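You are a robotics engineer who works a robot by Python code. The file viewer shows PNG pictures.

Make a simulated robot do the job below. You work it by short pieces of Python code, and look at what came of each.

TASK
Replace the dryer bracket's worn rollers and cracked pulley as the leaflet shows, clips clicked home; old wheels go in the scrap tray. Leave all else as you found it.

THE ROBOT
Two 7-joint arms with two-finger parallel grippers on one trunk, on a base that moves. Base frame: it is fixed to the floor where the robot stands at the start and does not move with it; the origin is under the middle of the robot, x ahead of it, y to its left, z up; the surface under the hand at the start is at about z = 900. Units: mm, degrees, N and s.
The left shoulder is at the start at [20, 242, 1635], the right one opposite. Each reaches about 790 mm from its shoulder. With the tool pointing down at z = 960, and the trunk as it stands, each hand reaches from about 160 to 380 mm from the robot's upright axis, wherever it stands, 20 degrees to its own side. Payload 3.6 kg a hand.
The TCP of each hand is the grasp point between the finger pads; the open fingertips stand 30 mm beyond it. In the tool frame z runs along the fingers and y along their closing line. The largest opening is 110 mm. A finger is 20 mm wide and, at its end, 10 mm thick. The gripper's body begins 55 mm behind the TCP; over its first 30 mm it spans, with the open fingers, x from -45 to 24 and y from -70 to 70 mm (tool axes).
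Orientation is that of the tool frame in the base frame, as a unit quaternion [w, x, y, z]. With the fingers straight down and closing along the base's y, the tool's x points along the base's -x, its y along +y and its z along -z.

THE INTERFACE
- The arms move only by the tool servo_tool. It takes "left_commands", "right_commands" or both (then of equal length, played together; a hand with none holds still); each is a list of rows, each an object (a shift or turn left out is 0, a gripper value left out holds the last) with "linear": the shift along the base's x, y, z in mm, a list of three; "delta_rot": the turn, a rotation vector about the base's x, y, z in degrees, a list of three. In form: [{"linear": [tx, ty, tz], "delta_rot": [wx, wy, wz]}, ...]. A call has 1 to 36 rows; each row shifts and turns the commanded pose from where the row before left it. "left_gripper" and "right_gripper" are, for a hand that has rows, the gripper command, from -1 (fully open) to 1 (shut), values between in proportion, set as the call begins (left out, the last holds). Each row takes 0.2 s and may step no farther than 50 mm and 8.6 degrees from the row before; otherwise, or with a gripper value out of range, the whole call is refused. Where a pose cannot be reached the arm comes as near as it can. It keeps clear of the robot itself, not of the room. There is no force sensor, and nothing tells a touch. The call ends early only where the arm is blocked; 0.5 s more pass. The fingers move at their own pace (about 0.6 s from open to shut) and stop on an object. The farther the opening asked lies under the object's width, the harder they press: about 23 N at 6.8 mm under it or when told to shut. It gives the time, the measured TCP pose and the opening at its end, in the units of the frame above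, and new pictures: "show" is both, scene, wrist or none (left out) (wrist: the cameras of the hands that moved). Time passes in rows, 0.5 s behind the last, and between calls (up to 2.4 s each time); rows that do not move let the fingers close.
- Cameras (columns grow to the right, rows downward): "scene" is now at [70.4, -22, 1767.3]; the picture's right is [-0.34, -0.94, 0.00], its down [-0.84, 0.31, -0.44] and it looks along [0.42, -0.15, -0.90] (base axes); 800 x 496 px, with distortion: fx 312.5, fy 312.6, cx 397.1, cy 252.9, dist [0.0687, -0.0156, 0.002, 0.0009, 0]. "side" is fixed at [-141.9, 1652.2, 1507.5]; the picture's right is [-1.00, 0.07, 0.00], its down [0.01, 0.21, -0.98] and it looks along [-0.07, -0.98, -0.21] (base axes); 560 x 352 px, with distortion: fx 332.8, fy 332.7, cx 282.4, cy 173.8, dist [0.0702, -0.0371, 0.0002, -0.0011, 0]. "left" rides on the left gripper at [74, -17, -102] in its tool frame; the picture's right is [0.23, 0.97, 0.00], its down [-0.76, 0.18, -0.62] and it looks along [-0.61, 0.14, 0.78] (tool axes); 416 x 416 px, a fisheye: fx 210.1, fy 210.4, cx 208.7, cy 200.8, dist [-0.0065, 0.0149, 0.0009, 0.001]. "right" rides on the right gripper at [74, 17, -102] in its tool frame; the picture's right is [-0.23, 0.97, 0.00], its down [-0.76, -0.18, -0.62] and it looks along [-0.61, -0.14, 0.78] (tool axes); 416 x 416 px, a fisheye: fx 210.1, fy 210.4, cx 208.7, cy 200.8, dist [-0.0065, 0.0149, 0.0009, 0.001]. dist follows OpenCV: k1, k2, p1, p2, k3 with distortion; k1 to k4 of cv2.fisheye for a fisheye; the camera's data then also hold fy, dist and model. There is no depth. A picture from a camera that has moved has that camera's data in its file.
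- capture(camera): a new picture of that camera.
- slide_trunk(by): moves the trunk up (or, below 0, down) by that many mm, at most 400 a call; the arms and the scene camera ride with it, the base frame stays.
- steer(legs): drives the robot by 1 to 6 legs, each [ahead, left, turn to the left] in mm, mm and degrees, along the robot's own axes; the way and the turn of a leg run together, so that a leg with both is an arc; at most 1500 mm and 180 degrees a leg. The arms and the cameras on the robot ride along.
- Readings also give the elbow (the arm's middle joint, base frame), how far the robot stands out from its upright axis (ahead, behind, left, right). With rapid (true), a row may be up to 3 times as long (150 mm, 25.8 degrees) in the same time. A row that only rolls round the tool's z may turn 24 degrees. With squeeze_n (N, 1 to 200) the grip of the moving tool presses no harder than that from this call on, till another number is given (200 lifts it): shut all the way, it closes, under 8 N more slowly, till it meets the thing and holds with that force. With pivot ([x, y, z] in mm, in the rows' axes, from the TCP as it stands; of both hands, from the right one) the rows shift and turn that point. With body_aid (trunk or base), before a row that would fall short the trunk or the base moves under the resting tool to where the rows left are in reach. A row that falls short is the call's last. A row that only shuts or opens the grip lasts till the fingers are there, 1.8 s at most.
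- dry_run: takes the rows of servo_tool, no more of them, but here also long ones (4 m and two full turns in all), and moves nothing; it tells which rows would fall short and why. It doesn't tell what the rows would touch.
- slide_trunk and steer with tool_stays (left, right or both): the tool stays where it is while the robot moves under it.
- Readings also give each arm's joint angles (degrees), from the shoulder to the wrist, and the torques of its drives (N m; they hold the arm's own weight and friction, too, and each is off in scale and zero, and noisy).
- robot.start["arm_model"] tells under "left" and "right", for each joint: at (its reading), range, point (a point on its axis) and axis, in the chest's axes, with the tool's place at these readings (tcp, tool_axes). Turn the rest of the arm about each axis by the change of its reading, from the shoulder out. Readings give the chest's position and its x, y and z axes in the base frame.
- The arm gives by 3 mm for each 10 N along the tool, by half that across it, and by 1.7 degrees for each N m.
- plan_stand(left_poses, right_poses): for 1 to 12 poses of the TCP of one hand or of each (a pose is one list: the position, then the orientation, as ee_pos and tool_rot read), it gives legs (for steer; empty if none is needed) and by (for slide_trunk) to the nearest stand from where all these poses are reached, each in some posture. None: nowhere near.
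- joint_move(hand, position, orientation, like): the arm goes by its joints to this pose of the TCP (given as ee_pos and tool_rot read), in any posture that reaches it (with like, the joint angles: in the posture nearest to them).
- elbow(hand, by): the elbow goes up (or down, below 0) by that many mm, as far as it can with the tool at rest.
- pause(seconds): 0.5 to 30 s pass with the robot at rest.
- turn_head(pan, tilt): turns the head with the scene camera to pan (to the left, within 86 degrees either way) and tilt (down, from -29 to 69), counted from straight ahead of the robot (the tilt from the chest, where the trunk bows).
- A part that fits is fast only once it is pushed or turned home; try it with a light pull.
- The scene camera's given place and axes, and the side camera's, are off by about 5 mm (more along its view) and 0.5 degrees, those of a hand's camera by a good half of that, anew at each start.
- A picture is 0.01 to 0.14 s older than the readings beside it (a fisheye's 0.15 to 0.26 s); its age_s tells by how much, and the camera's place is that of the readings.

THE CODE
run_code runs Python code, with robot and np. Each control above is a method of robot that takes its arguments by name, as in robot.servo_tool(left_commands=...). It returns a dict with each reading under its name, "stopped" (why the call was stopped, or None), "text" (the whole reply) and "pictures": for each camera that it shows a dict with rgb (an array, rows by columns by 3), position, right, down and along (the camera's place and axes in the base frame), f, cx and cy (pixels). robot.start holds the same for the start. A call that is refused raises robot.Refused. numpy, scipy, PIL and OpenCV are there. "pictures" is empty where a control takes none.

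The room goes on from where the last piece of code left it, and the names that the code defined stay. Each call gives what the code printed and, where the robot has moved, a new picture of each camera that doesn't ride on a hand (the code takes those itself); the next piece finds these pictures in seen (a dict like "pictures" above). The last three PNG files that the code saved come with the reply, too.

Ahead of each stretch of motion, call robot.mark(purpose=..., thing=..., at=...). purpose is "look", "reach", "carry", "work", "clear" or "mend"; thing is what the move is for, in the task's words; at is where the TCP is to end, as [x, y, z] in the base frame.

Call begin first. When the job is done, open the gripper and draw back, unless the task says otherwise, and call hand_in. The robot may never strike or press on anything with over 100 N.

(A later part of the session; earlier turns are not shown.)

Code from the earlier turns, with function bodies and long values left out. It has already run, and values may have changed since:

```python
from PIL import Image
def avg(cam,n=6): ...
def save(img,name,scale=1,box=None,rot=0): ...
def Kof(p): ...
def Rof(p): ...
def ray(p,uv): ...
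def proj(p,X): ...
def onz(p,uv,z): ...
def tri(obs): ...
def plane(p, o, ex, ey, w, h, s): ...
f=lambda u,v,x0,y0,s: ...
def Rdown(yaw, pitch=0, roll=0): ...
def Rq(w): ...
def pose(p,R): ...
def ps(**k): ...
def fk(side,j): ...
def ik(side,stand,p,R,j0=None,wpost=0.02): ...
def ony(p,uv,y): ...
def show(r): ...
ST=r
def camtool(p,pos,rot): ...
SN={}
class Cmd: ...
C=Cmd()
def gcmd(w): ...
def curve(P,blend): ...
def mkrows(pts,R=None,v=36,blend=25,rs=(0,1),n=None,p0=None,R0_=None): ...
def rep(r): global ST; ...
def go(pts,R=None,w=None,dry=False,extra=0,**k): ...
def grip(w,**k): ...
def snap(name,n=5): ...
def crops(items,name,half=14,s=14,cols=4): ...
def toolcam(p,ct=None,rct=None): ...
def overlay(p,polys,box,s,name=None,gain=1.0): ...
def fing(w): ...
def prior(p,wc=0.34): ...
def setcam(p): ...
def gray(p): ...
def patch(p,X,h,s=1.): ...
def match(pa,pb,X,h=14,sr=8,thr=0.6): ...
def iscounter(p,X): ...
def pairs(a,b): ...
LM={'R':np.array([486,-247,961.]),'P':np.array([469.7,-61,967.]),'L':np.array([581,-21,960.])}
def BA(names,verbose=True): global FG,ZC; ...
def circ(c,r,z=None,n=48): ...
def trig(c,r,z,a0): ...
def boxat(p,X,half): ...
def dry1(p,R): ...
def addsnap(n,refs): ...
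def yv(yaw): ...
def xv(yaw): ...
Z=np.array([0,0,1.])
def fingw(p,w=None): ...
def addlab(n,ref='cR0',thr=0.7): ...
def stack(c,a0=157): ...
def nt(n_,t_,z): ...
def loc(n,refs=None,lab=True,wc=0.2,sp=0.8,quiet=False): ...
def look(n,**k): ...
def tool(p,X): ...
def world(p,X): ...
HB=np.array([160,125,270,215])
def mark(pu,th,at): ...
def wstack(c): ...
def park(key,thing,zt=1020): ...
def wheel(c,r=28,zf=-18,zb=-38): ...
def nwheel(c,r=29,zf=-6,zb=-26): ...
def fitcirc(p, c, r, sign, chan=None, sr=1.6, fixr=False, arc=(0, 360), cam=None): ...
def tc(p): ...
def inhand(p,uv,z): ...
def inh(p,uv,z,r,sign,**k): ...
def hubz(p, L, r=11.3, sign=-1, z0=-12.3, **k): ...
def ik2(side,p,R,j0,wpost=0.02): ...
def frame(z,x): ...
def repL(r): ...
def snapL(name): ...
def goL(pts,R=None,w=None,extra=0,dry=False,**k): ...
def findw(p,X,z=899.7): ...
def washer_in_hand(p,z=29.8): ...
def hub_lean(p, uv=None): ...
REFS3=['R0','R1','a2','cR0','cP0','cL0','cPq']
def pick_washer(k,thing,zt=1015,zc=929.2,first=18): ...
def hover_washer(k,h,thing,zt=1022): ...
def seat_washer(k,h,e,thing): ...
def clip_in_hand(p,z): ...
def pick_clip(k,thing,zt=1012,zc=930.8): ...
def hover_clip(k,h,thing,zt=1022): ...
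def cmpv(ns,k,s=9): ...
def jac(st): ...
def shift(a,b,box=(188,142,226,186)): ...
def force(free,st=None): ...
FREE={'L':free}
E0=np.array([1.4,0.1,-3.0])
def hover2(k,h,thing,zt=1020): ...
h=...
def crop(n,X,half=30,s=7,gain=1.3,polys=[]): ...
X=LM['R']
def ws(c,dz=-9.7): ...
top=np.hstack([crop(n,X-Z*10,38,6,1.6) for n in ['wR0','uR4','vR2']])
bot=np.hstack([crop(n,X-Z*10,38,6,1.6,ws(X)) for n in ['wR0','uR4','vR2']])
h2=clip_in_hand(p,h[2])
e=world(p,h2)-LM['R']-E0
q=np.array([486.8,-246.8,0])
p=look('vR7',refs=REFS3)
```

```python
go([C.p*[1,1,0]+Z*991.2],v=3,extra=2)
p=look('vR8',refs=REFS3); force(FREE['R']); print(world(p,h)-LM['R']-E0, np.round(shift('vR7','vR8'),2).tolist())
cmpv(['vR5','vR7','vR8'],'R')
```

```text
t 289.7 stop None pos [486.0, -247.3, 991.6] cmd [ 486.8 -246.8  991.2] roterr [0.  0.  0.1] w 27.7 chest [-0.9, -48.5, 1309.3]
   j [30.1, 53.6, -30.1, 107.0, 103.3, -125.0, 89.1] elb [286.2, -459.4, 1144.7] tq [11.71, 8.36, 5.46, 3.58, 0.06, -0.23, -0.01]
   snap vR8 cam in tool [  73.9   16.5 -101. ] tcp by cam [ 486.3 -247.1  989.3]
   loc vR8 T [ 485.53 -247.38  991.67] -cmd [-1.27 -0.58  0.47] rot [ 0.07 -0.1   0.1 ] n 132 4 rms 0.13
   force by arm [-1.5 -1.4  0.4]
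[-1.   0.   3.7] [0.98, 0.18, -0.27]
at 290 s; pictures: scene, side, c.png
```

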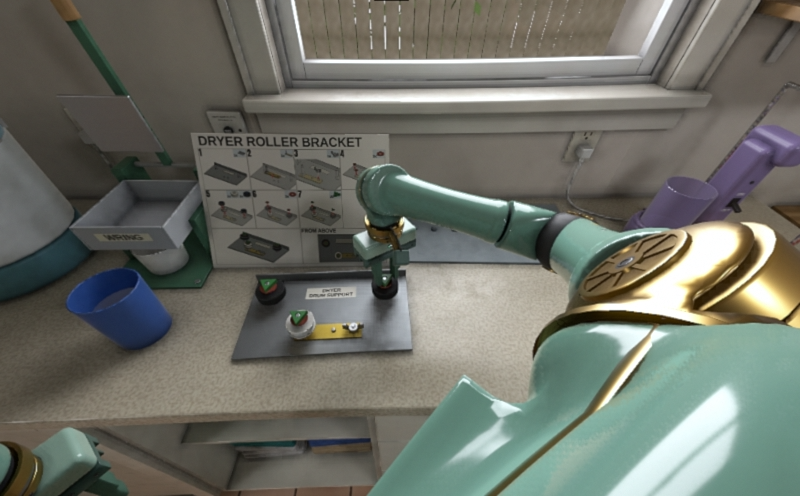

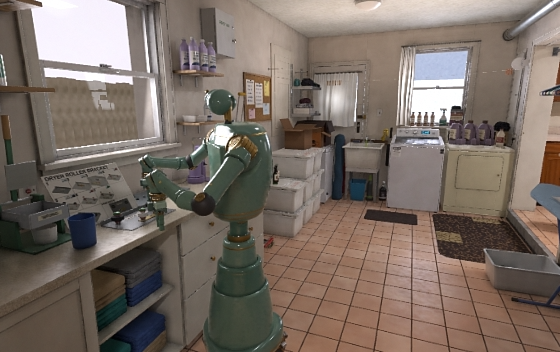

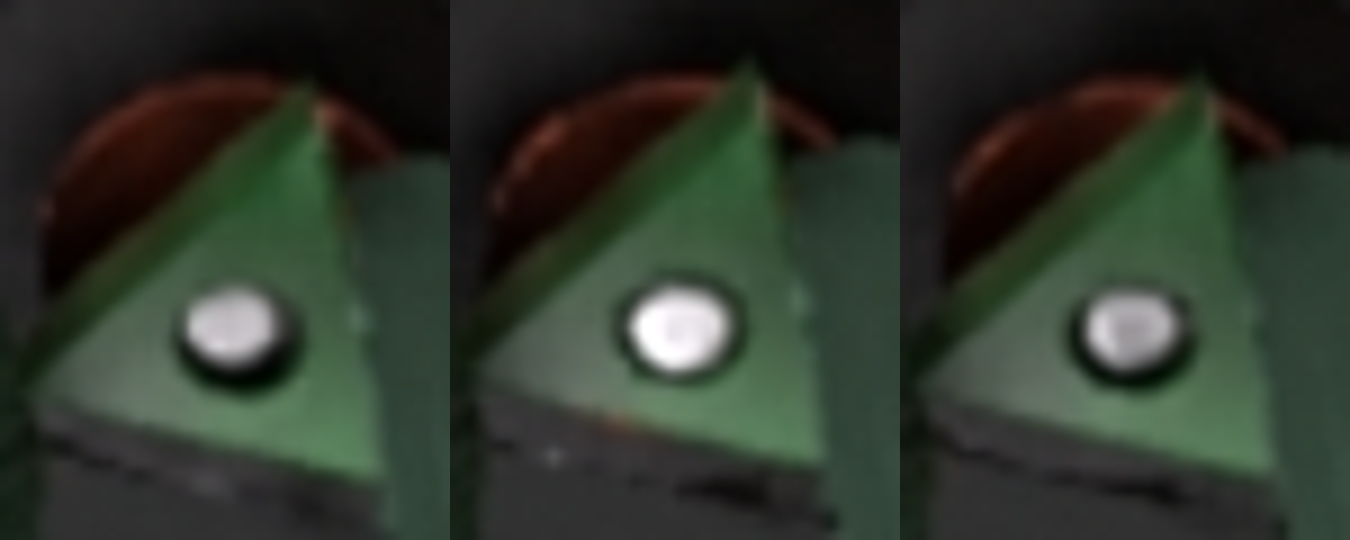

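```python
q=np.array([487.1,-246.5,0])
go([q+Z*1002.0],v=6)
p=look('vR9',refs=REFS3); h2=clip_in_hand(p,h[2]); off=p['T']-[485.95,-247.33,989]; print('off seat',off)
if np.hypot(*off[:2])<1.6:
    q=q-off*[.4,.4,0]
    go([q+Z*999,q+Z*984.0],v=4,extra=2)
    p=look('vR10',refs=REFS3); force(FREE['R']); print(world(p,h)-LM['R']-E0, np.round(shift('vR7','vR10'),2).tolist())
    cmpv(['cR1','vR7','vR10'],'R')
```

```text
t 290.6 stop None pos [486.2, -246.5, 1003.3] cmd [ 487.1 -246.5 1002. ] roterr [0.  0.  0.1] w 27.7 chest [-1.2, -48.6, 1309.3]
   j [31.8, 54.4, -30.9, 107.7, 105.5, -126.3, 90.7] elb [294.4, -460.8, 1152.3] tq [12.41, 7.8, 5.57, 3.01, 0.01, -0.08, -0.07]
   snap vR9 cam in tool [  75.2   16.4 -100.4] tcp by cam [ 485.2 -246.5 1000.4]
   loc vR9 T [ 485.21 -246.77 1000.12] -cmd [-1.89 -0.27 -1.88] rot [ 0.01 -0.06  0.09] n 138 4 rms 0.14
   clip in hand [-1.26  3.91 26.73] r 4.99 e 0.09 far edge [-1.23  3.87 26.73]
off seat [-0.7  0.6 11.1]
t 292.3 stop None pos [486.5, -246.7, 989.4] cmd [ 487.4 -246.7  984. ] roterr [ 0.1 -0.3  0.2] w 27.7 chest [-2.2, -49.8, 1310.3]
   j [30.1, 53.3, -30.4, 106.4, 102.3, -124.2, 88.2] elb [289.6, -457.1, 1140.9] tq [7.82, 6.37, 2.7, 1.8, -0.21, 0.17, 0.03]
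   snap vR10 cam in tool [  75.4   16.2 -102.6] tcp by cam [ 485.5 -246.9  988.7]
   loc vR10 T [ 486.03 -247.39  988.92] -cmd [-1.36 -0.66  4.92] rot [ 0.04 -0.3   0.11] n 133 4 rms 0.12
   force by arm [  2.2   1.2 -13. ]
[-0.4 -0.   0.9] [0.99, 0.12, 0.01]
at 292 s; pictures: scene, side, c.png
```

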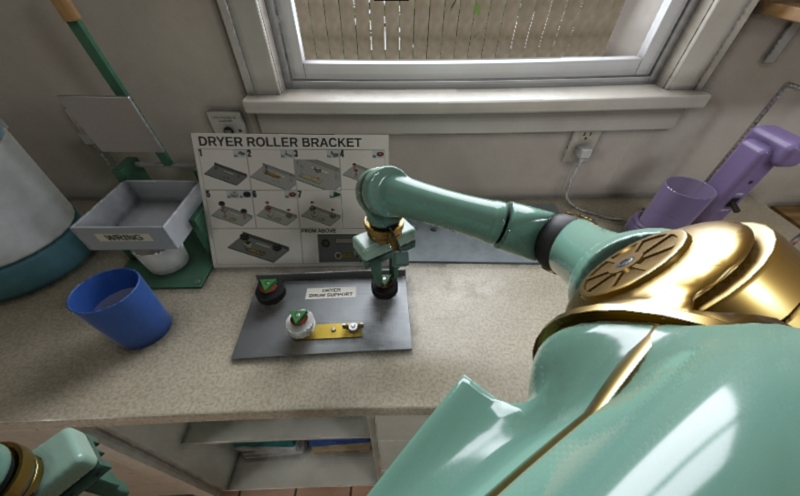

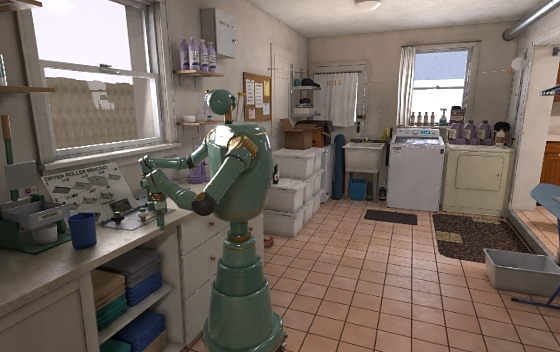

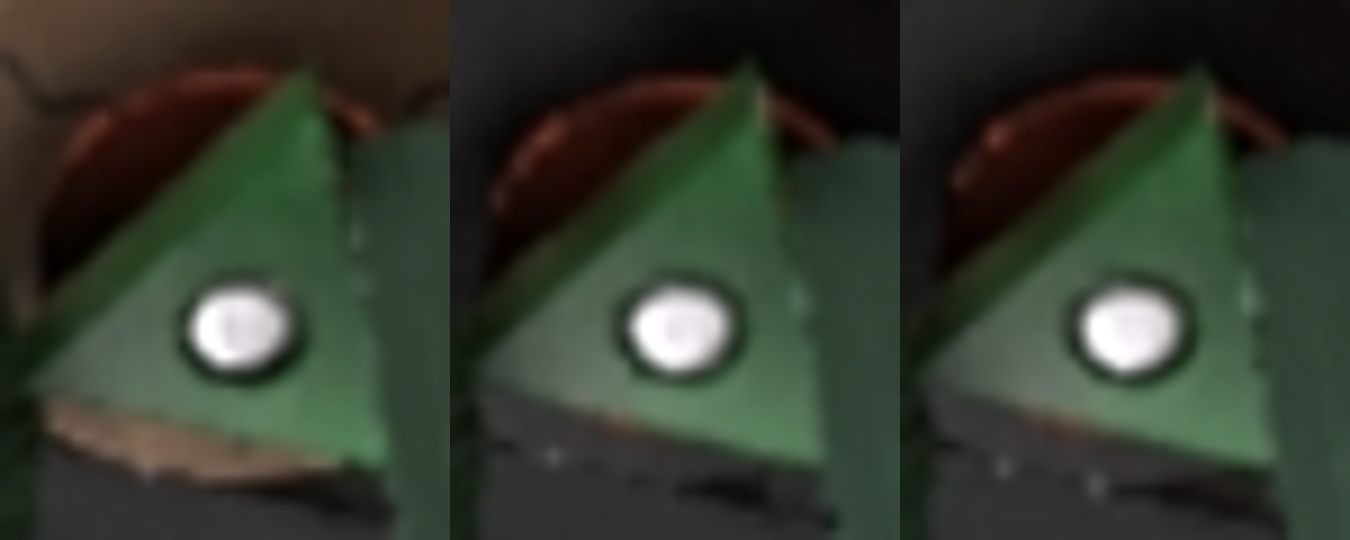

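```python
go([np.array([487.2,-246.8,989.5])],v=1.5,extra=2)
p=look('vR11',refs=REFS3); force(FREE['R']); print(world(p,h)-LM['R']-E0, np.round(shift('vR10','vR11'),2).tolist())
cmpv(['vR8','vR10','vR11'],'R')
```

```text
t 293.8 stop None pos [486.5, -246.7, 989.4] cmd [ 487.2 -246.8  989.5] roterr [ 0.1 -0.2  0.2] w 27.7 chest [-0.7, -50.1, 1310.8]
   j [30.2, 53.6, -30.6, 106.7, 102.6, -124.2, 88.5] elb [288.9, -456.8, 1146.0] tq [11.43, 7.01, 4.75, 4.14, 0.23, 0.19, -0.01]
   snap vR11 cam in tool [  74.2   16.1 -101.5] tcp by cam [ 486.7 -246.9  987.6]
   loc vR11 T [ 486.02 -247.39  988.96] -cmd [-1.18 -0.59 -0.54] rot [ 0.06 -0.2   0.12] n 133 4 rms 0.12
   force by arm [-1.3  1.3 -1.5]
[-0.4 -0.   1. ] [0.99, -0.12, -0.01]
at 294 s; pictures: scene, side, c.png
```

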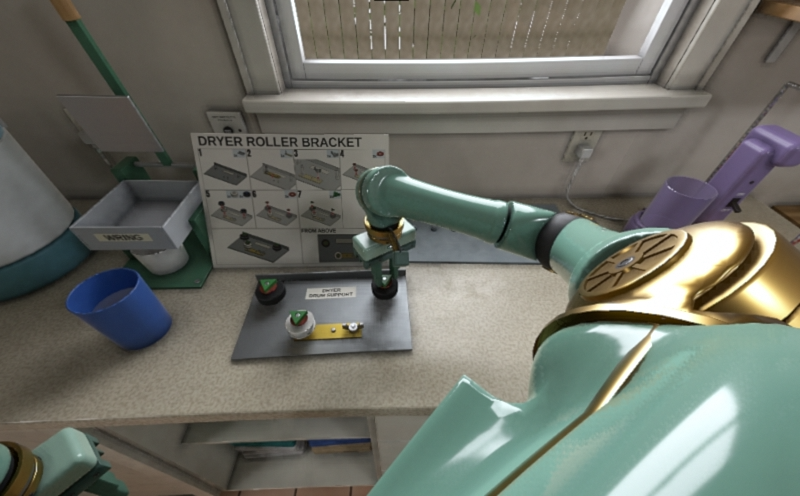

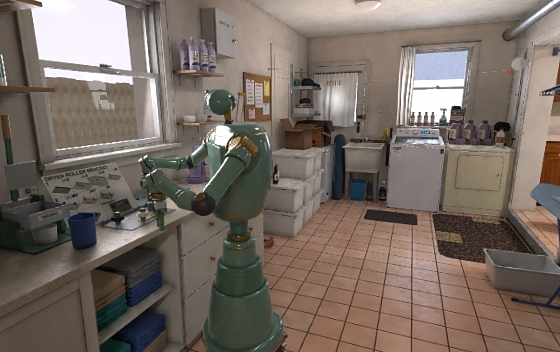

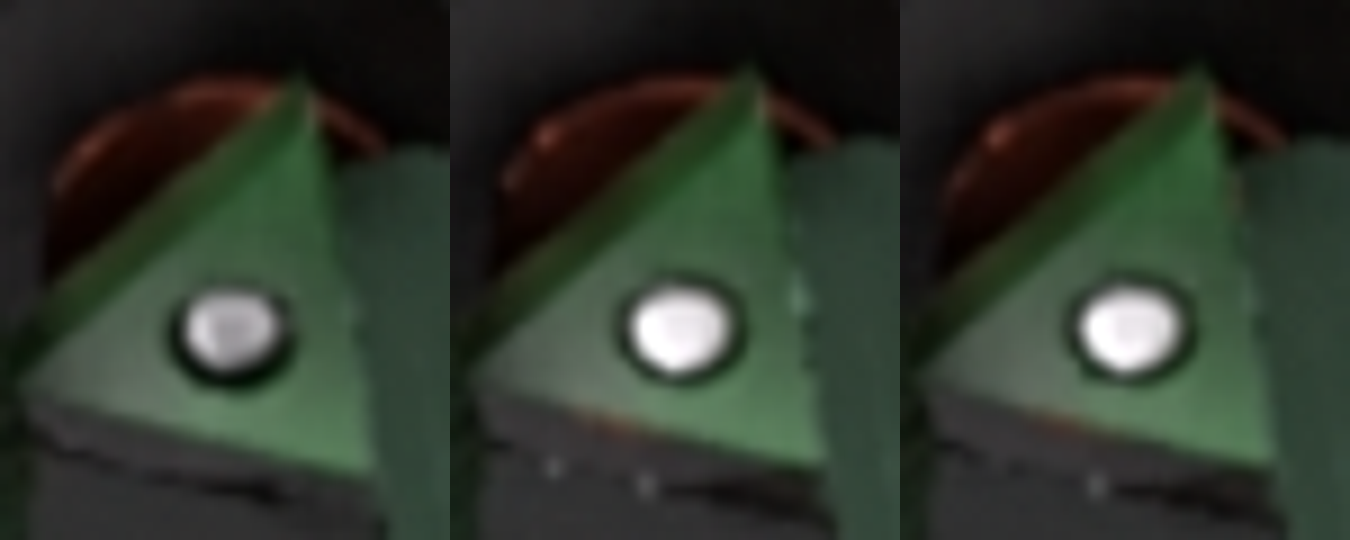

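```python
go([C.p+[0,0,1.4]],v=0.7,extra=2)
p=look('vR12',refs=REFS3); force(FREE['R']); print(world(p,h)-LM['R']-E0, np.round(shift('vR10','vR12'),2).tolist())
cmpv(['vR8','vR11','vR12'],'R')
```

```text
t 294.9 stop None pos [486.6, -246.7, 989.4] cmd [ 487.2 -246.8  990.9] roterr [ 0.  -0.1  0.1] w 27.7 chest [-0.3, -50.2, 1310.7]
   j [30.3, 53.6, -30.7, 106.7, 102.7, -124.2, 88.6] elb [288.9, -456.8, 1146.0] tq [13.29, 7.01, 6.51, 4.76, 0.38, 0.19, 0.04]
   snap vR12 cam in tool [  74.4   15.7 -101.5] tcp by cam [ 486.6 -247.3  987.6]
   loc vR12 T [ 486.02 -247.35  988.94] -cmd [-1.18 -0.55 -1.96] rot [ 0.04 -0.14  0.16] n 133 4 rms 0.12
   force by arm [-1.3  1.5  4.2]
[-0.5  0.   1. ] [0.99, -0.0, 0.17]
at 295 s; pictures: scene, side, c.png
```

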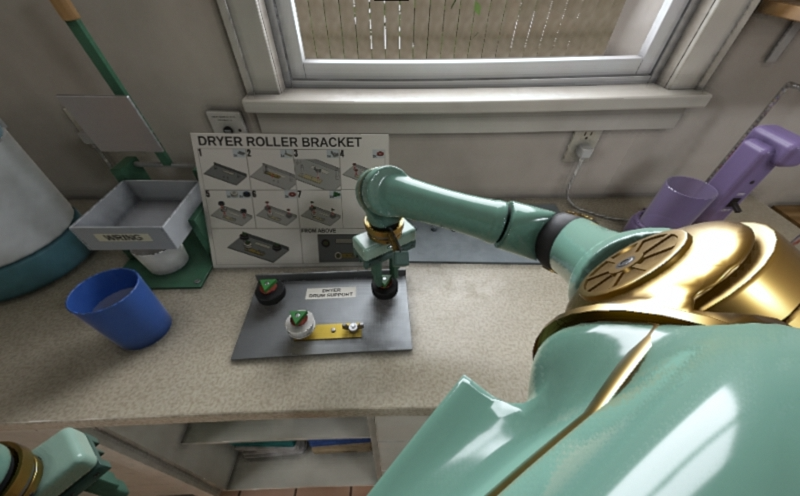

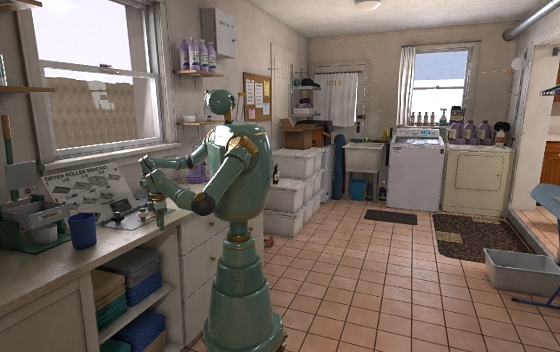

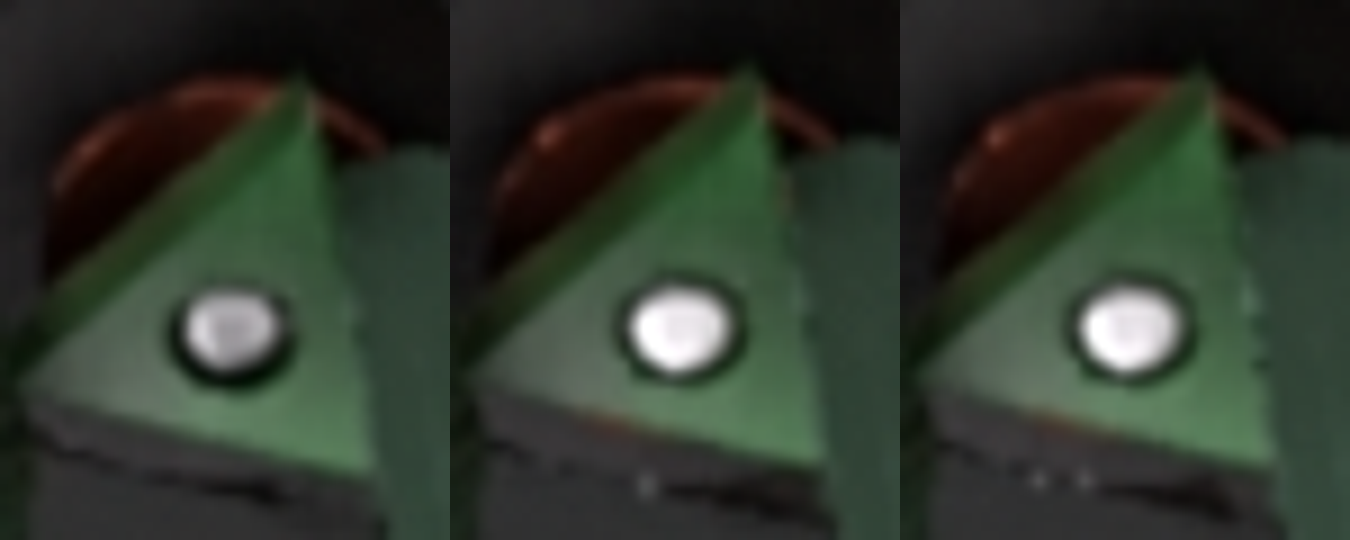

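```python
end=np.array([330,-400,1090.])
mark('clear','clip of the right roller',end)
grip(44)
p=look('vR13',refs=REFS3); force(FREE['R']); print('hand rose by',p['T'][2]-SN['vR12']['T'][2])
go([C.p*[1,1,0]+Z*1075,end],blend=[45],v=36,w=80)
snap('end')
a=overlay(SN['vR13'],[],HB,5,gain=1.2)
Image.fromarray(a).save('c.png'); save(SN['end']['rgb'],'d.png',2)
```

```text
t 295.6 stop None pos [485.8, -247.2, 990.0] cmd [ 487.2 -246.8  990.9] roterr [0.1 0.  0.2] w 43.5 chest [-0.7, -50.0, 1310.8]
   j [30.5, 53.7, -30.8, 106.8, 103.1, -124.4, 88.8] elb [291.9, -459.1, 1146.7] tq [12.4, 8.04, 5.57, 3.47, -0.05, -0.07, -0.01]
   snap vR13 cam in tool [  74.3   17.3 -104.4] tcp by cam [ 485.6 -246.2  991.1]
   loc vR13 T [ 485.4  -246.32  991.11] -cmd [-1.8   0.48  0.21] rot [ 0.13 -0.11  0.2 ] n 134 4 rms 0.13
   force by arm [ 0.3 -0.3 -0.3]
hand rose by 2.1710485601141727
t 298.2 stop None pos [328.3, -399.5, 1089.9] cmd [ 330. -400. 1090.] roterr [-0.2 -0.1  0.2] w 79.5 chest [-1.2, -50.1, 1311.3]
   j [28.0, 124.1, -54.1, 139.8, 109.5, -60.1, 55.2] elb [150.1, -542.5, 1458.8] tq [2.74, 9.68, 4.86, -0.41, -0.02, -0.12, 0.05]
   snap end cam in tool [  75.5   15.9 -100.9] tcp by cam [ 327.2 -400.  1087.5]
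at 298 s; pictures: scene, side, c.png, d.png
```

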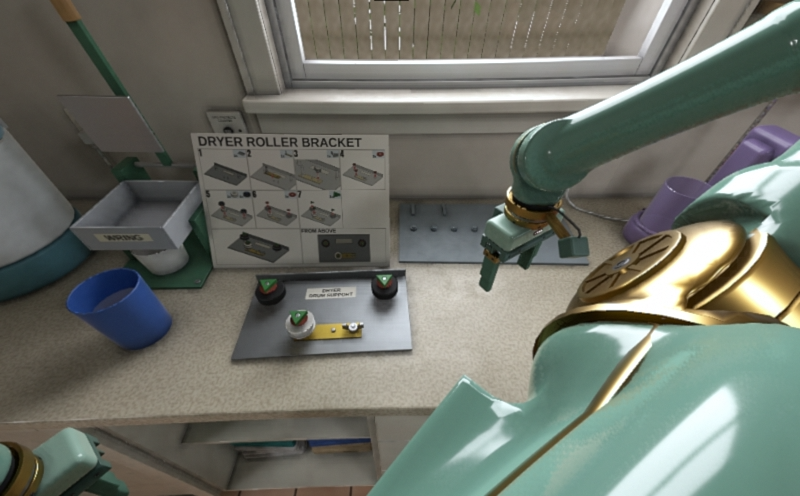

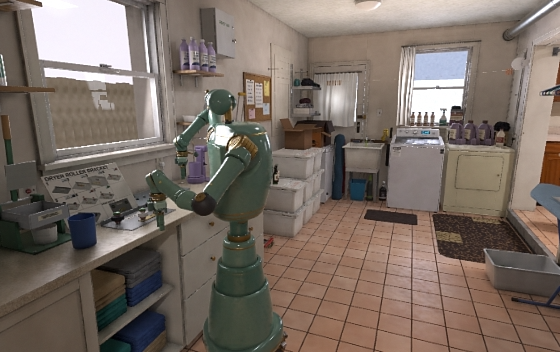

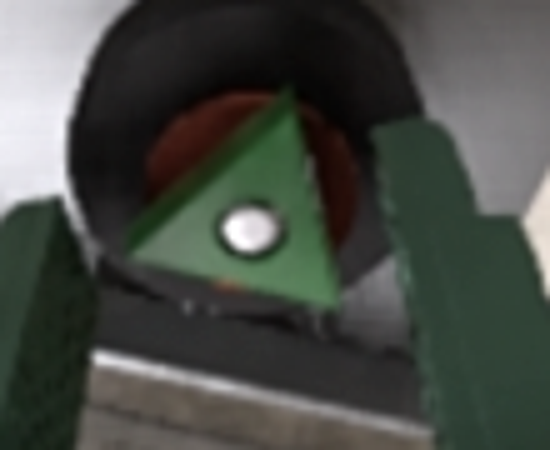

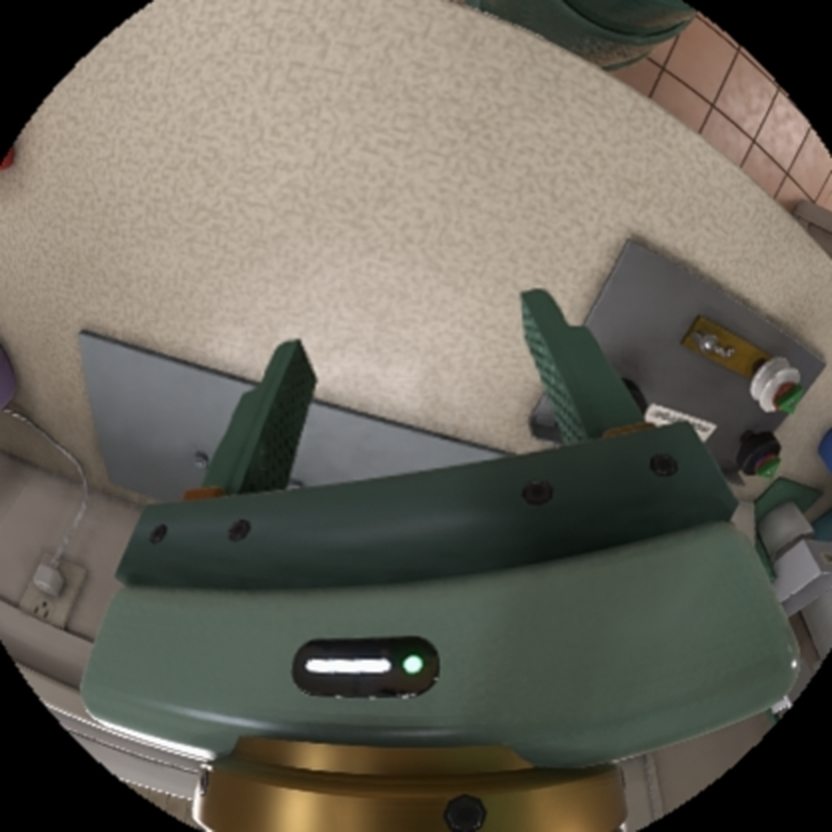

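```python
s=avg('scene',6); save(s['rgb'],'c.png',5,(185,125,425,370))
l=avg('left',5)
a=np.array(Image.fromarray(np.clip(l['rgb'],0,255).astype(np.uint8)).resize((832,832),Image.BICUBIC))
b=np.array(Image.fromarray(np.clip(SN['tr5']['rgb'],0,255).astype(np.uint8)).resize((832,832),Image.BICUBIC))
Image.fromarray(np.hstack([a,b])).save('d.png')
print(ST['left_ee_pos'],ST['left_gripper_width'],ST['right_ee_pos'],ST['right_gripper_width'])
```

```text
[299.6, 215.4, 995.2] 46.3 [328.3, -399.5, 1089.9] 79.5
at 298 s; pictures: c.png, d.png
```

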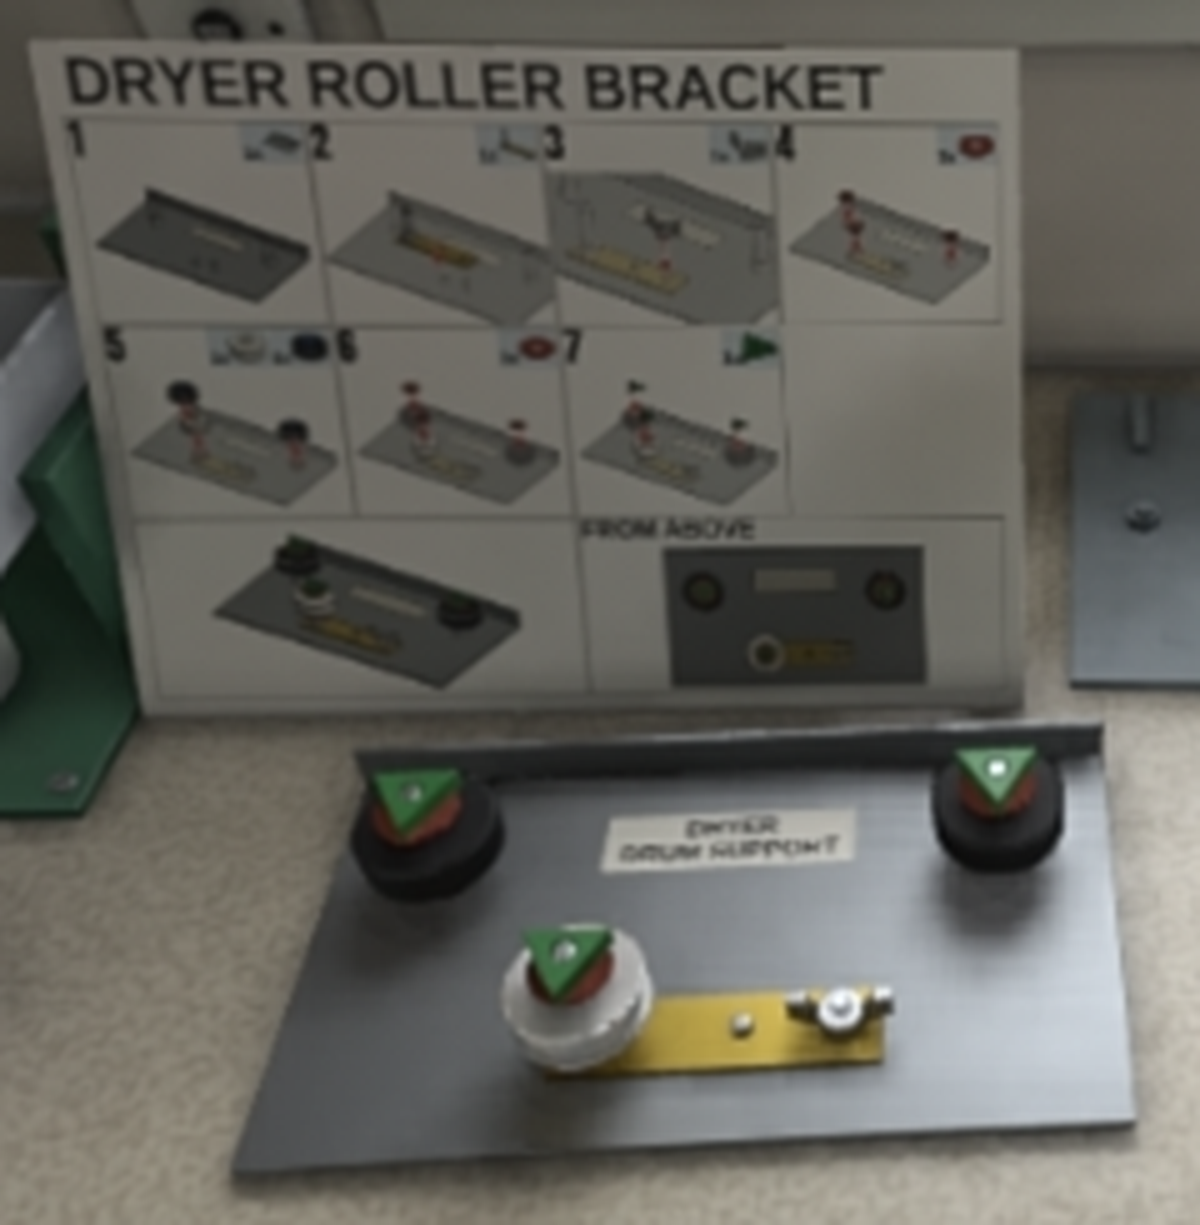

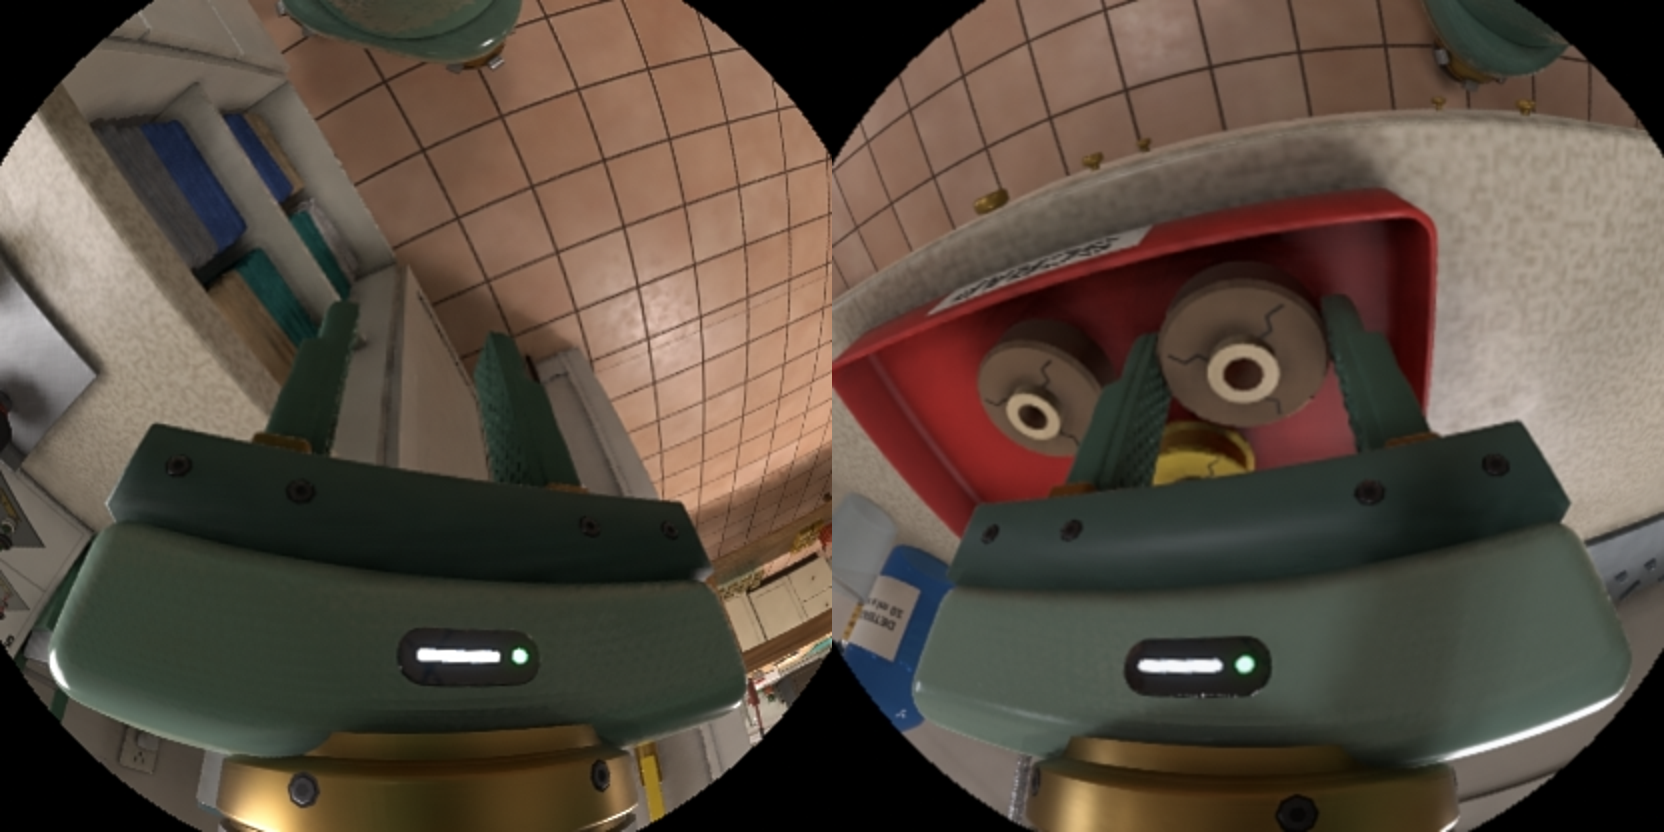

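Request:
hand_in()

```text
Handed in.
```

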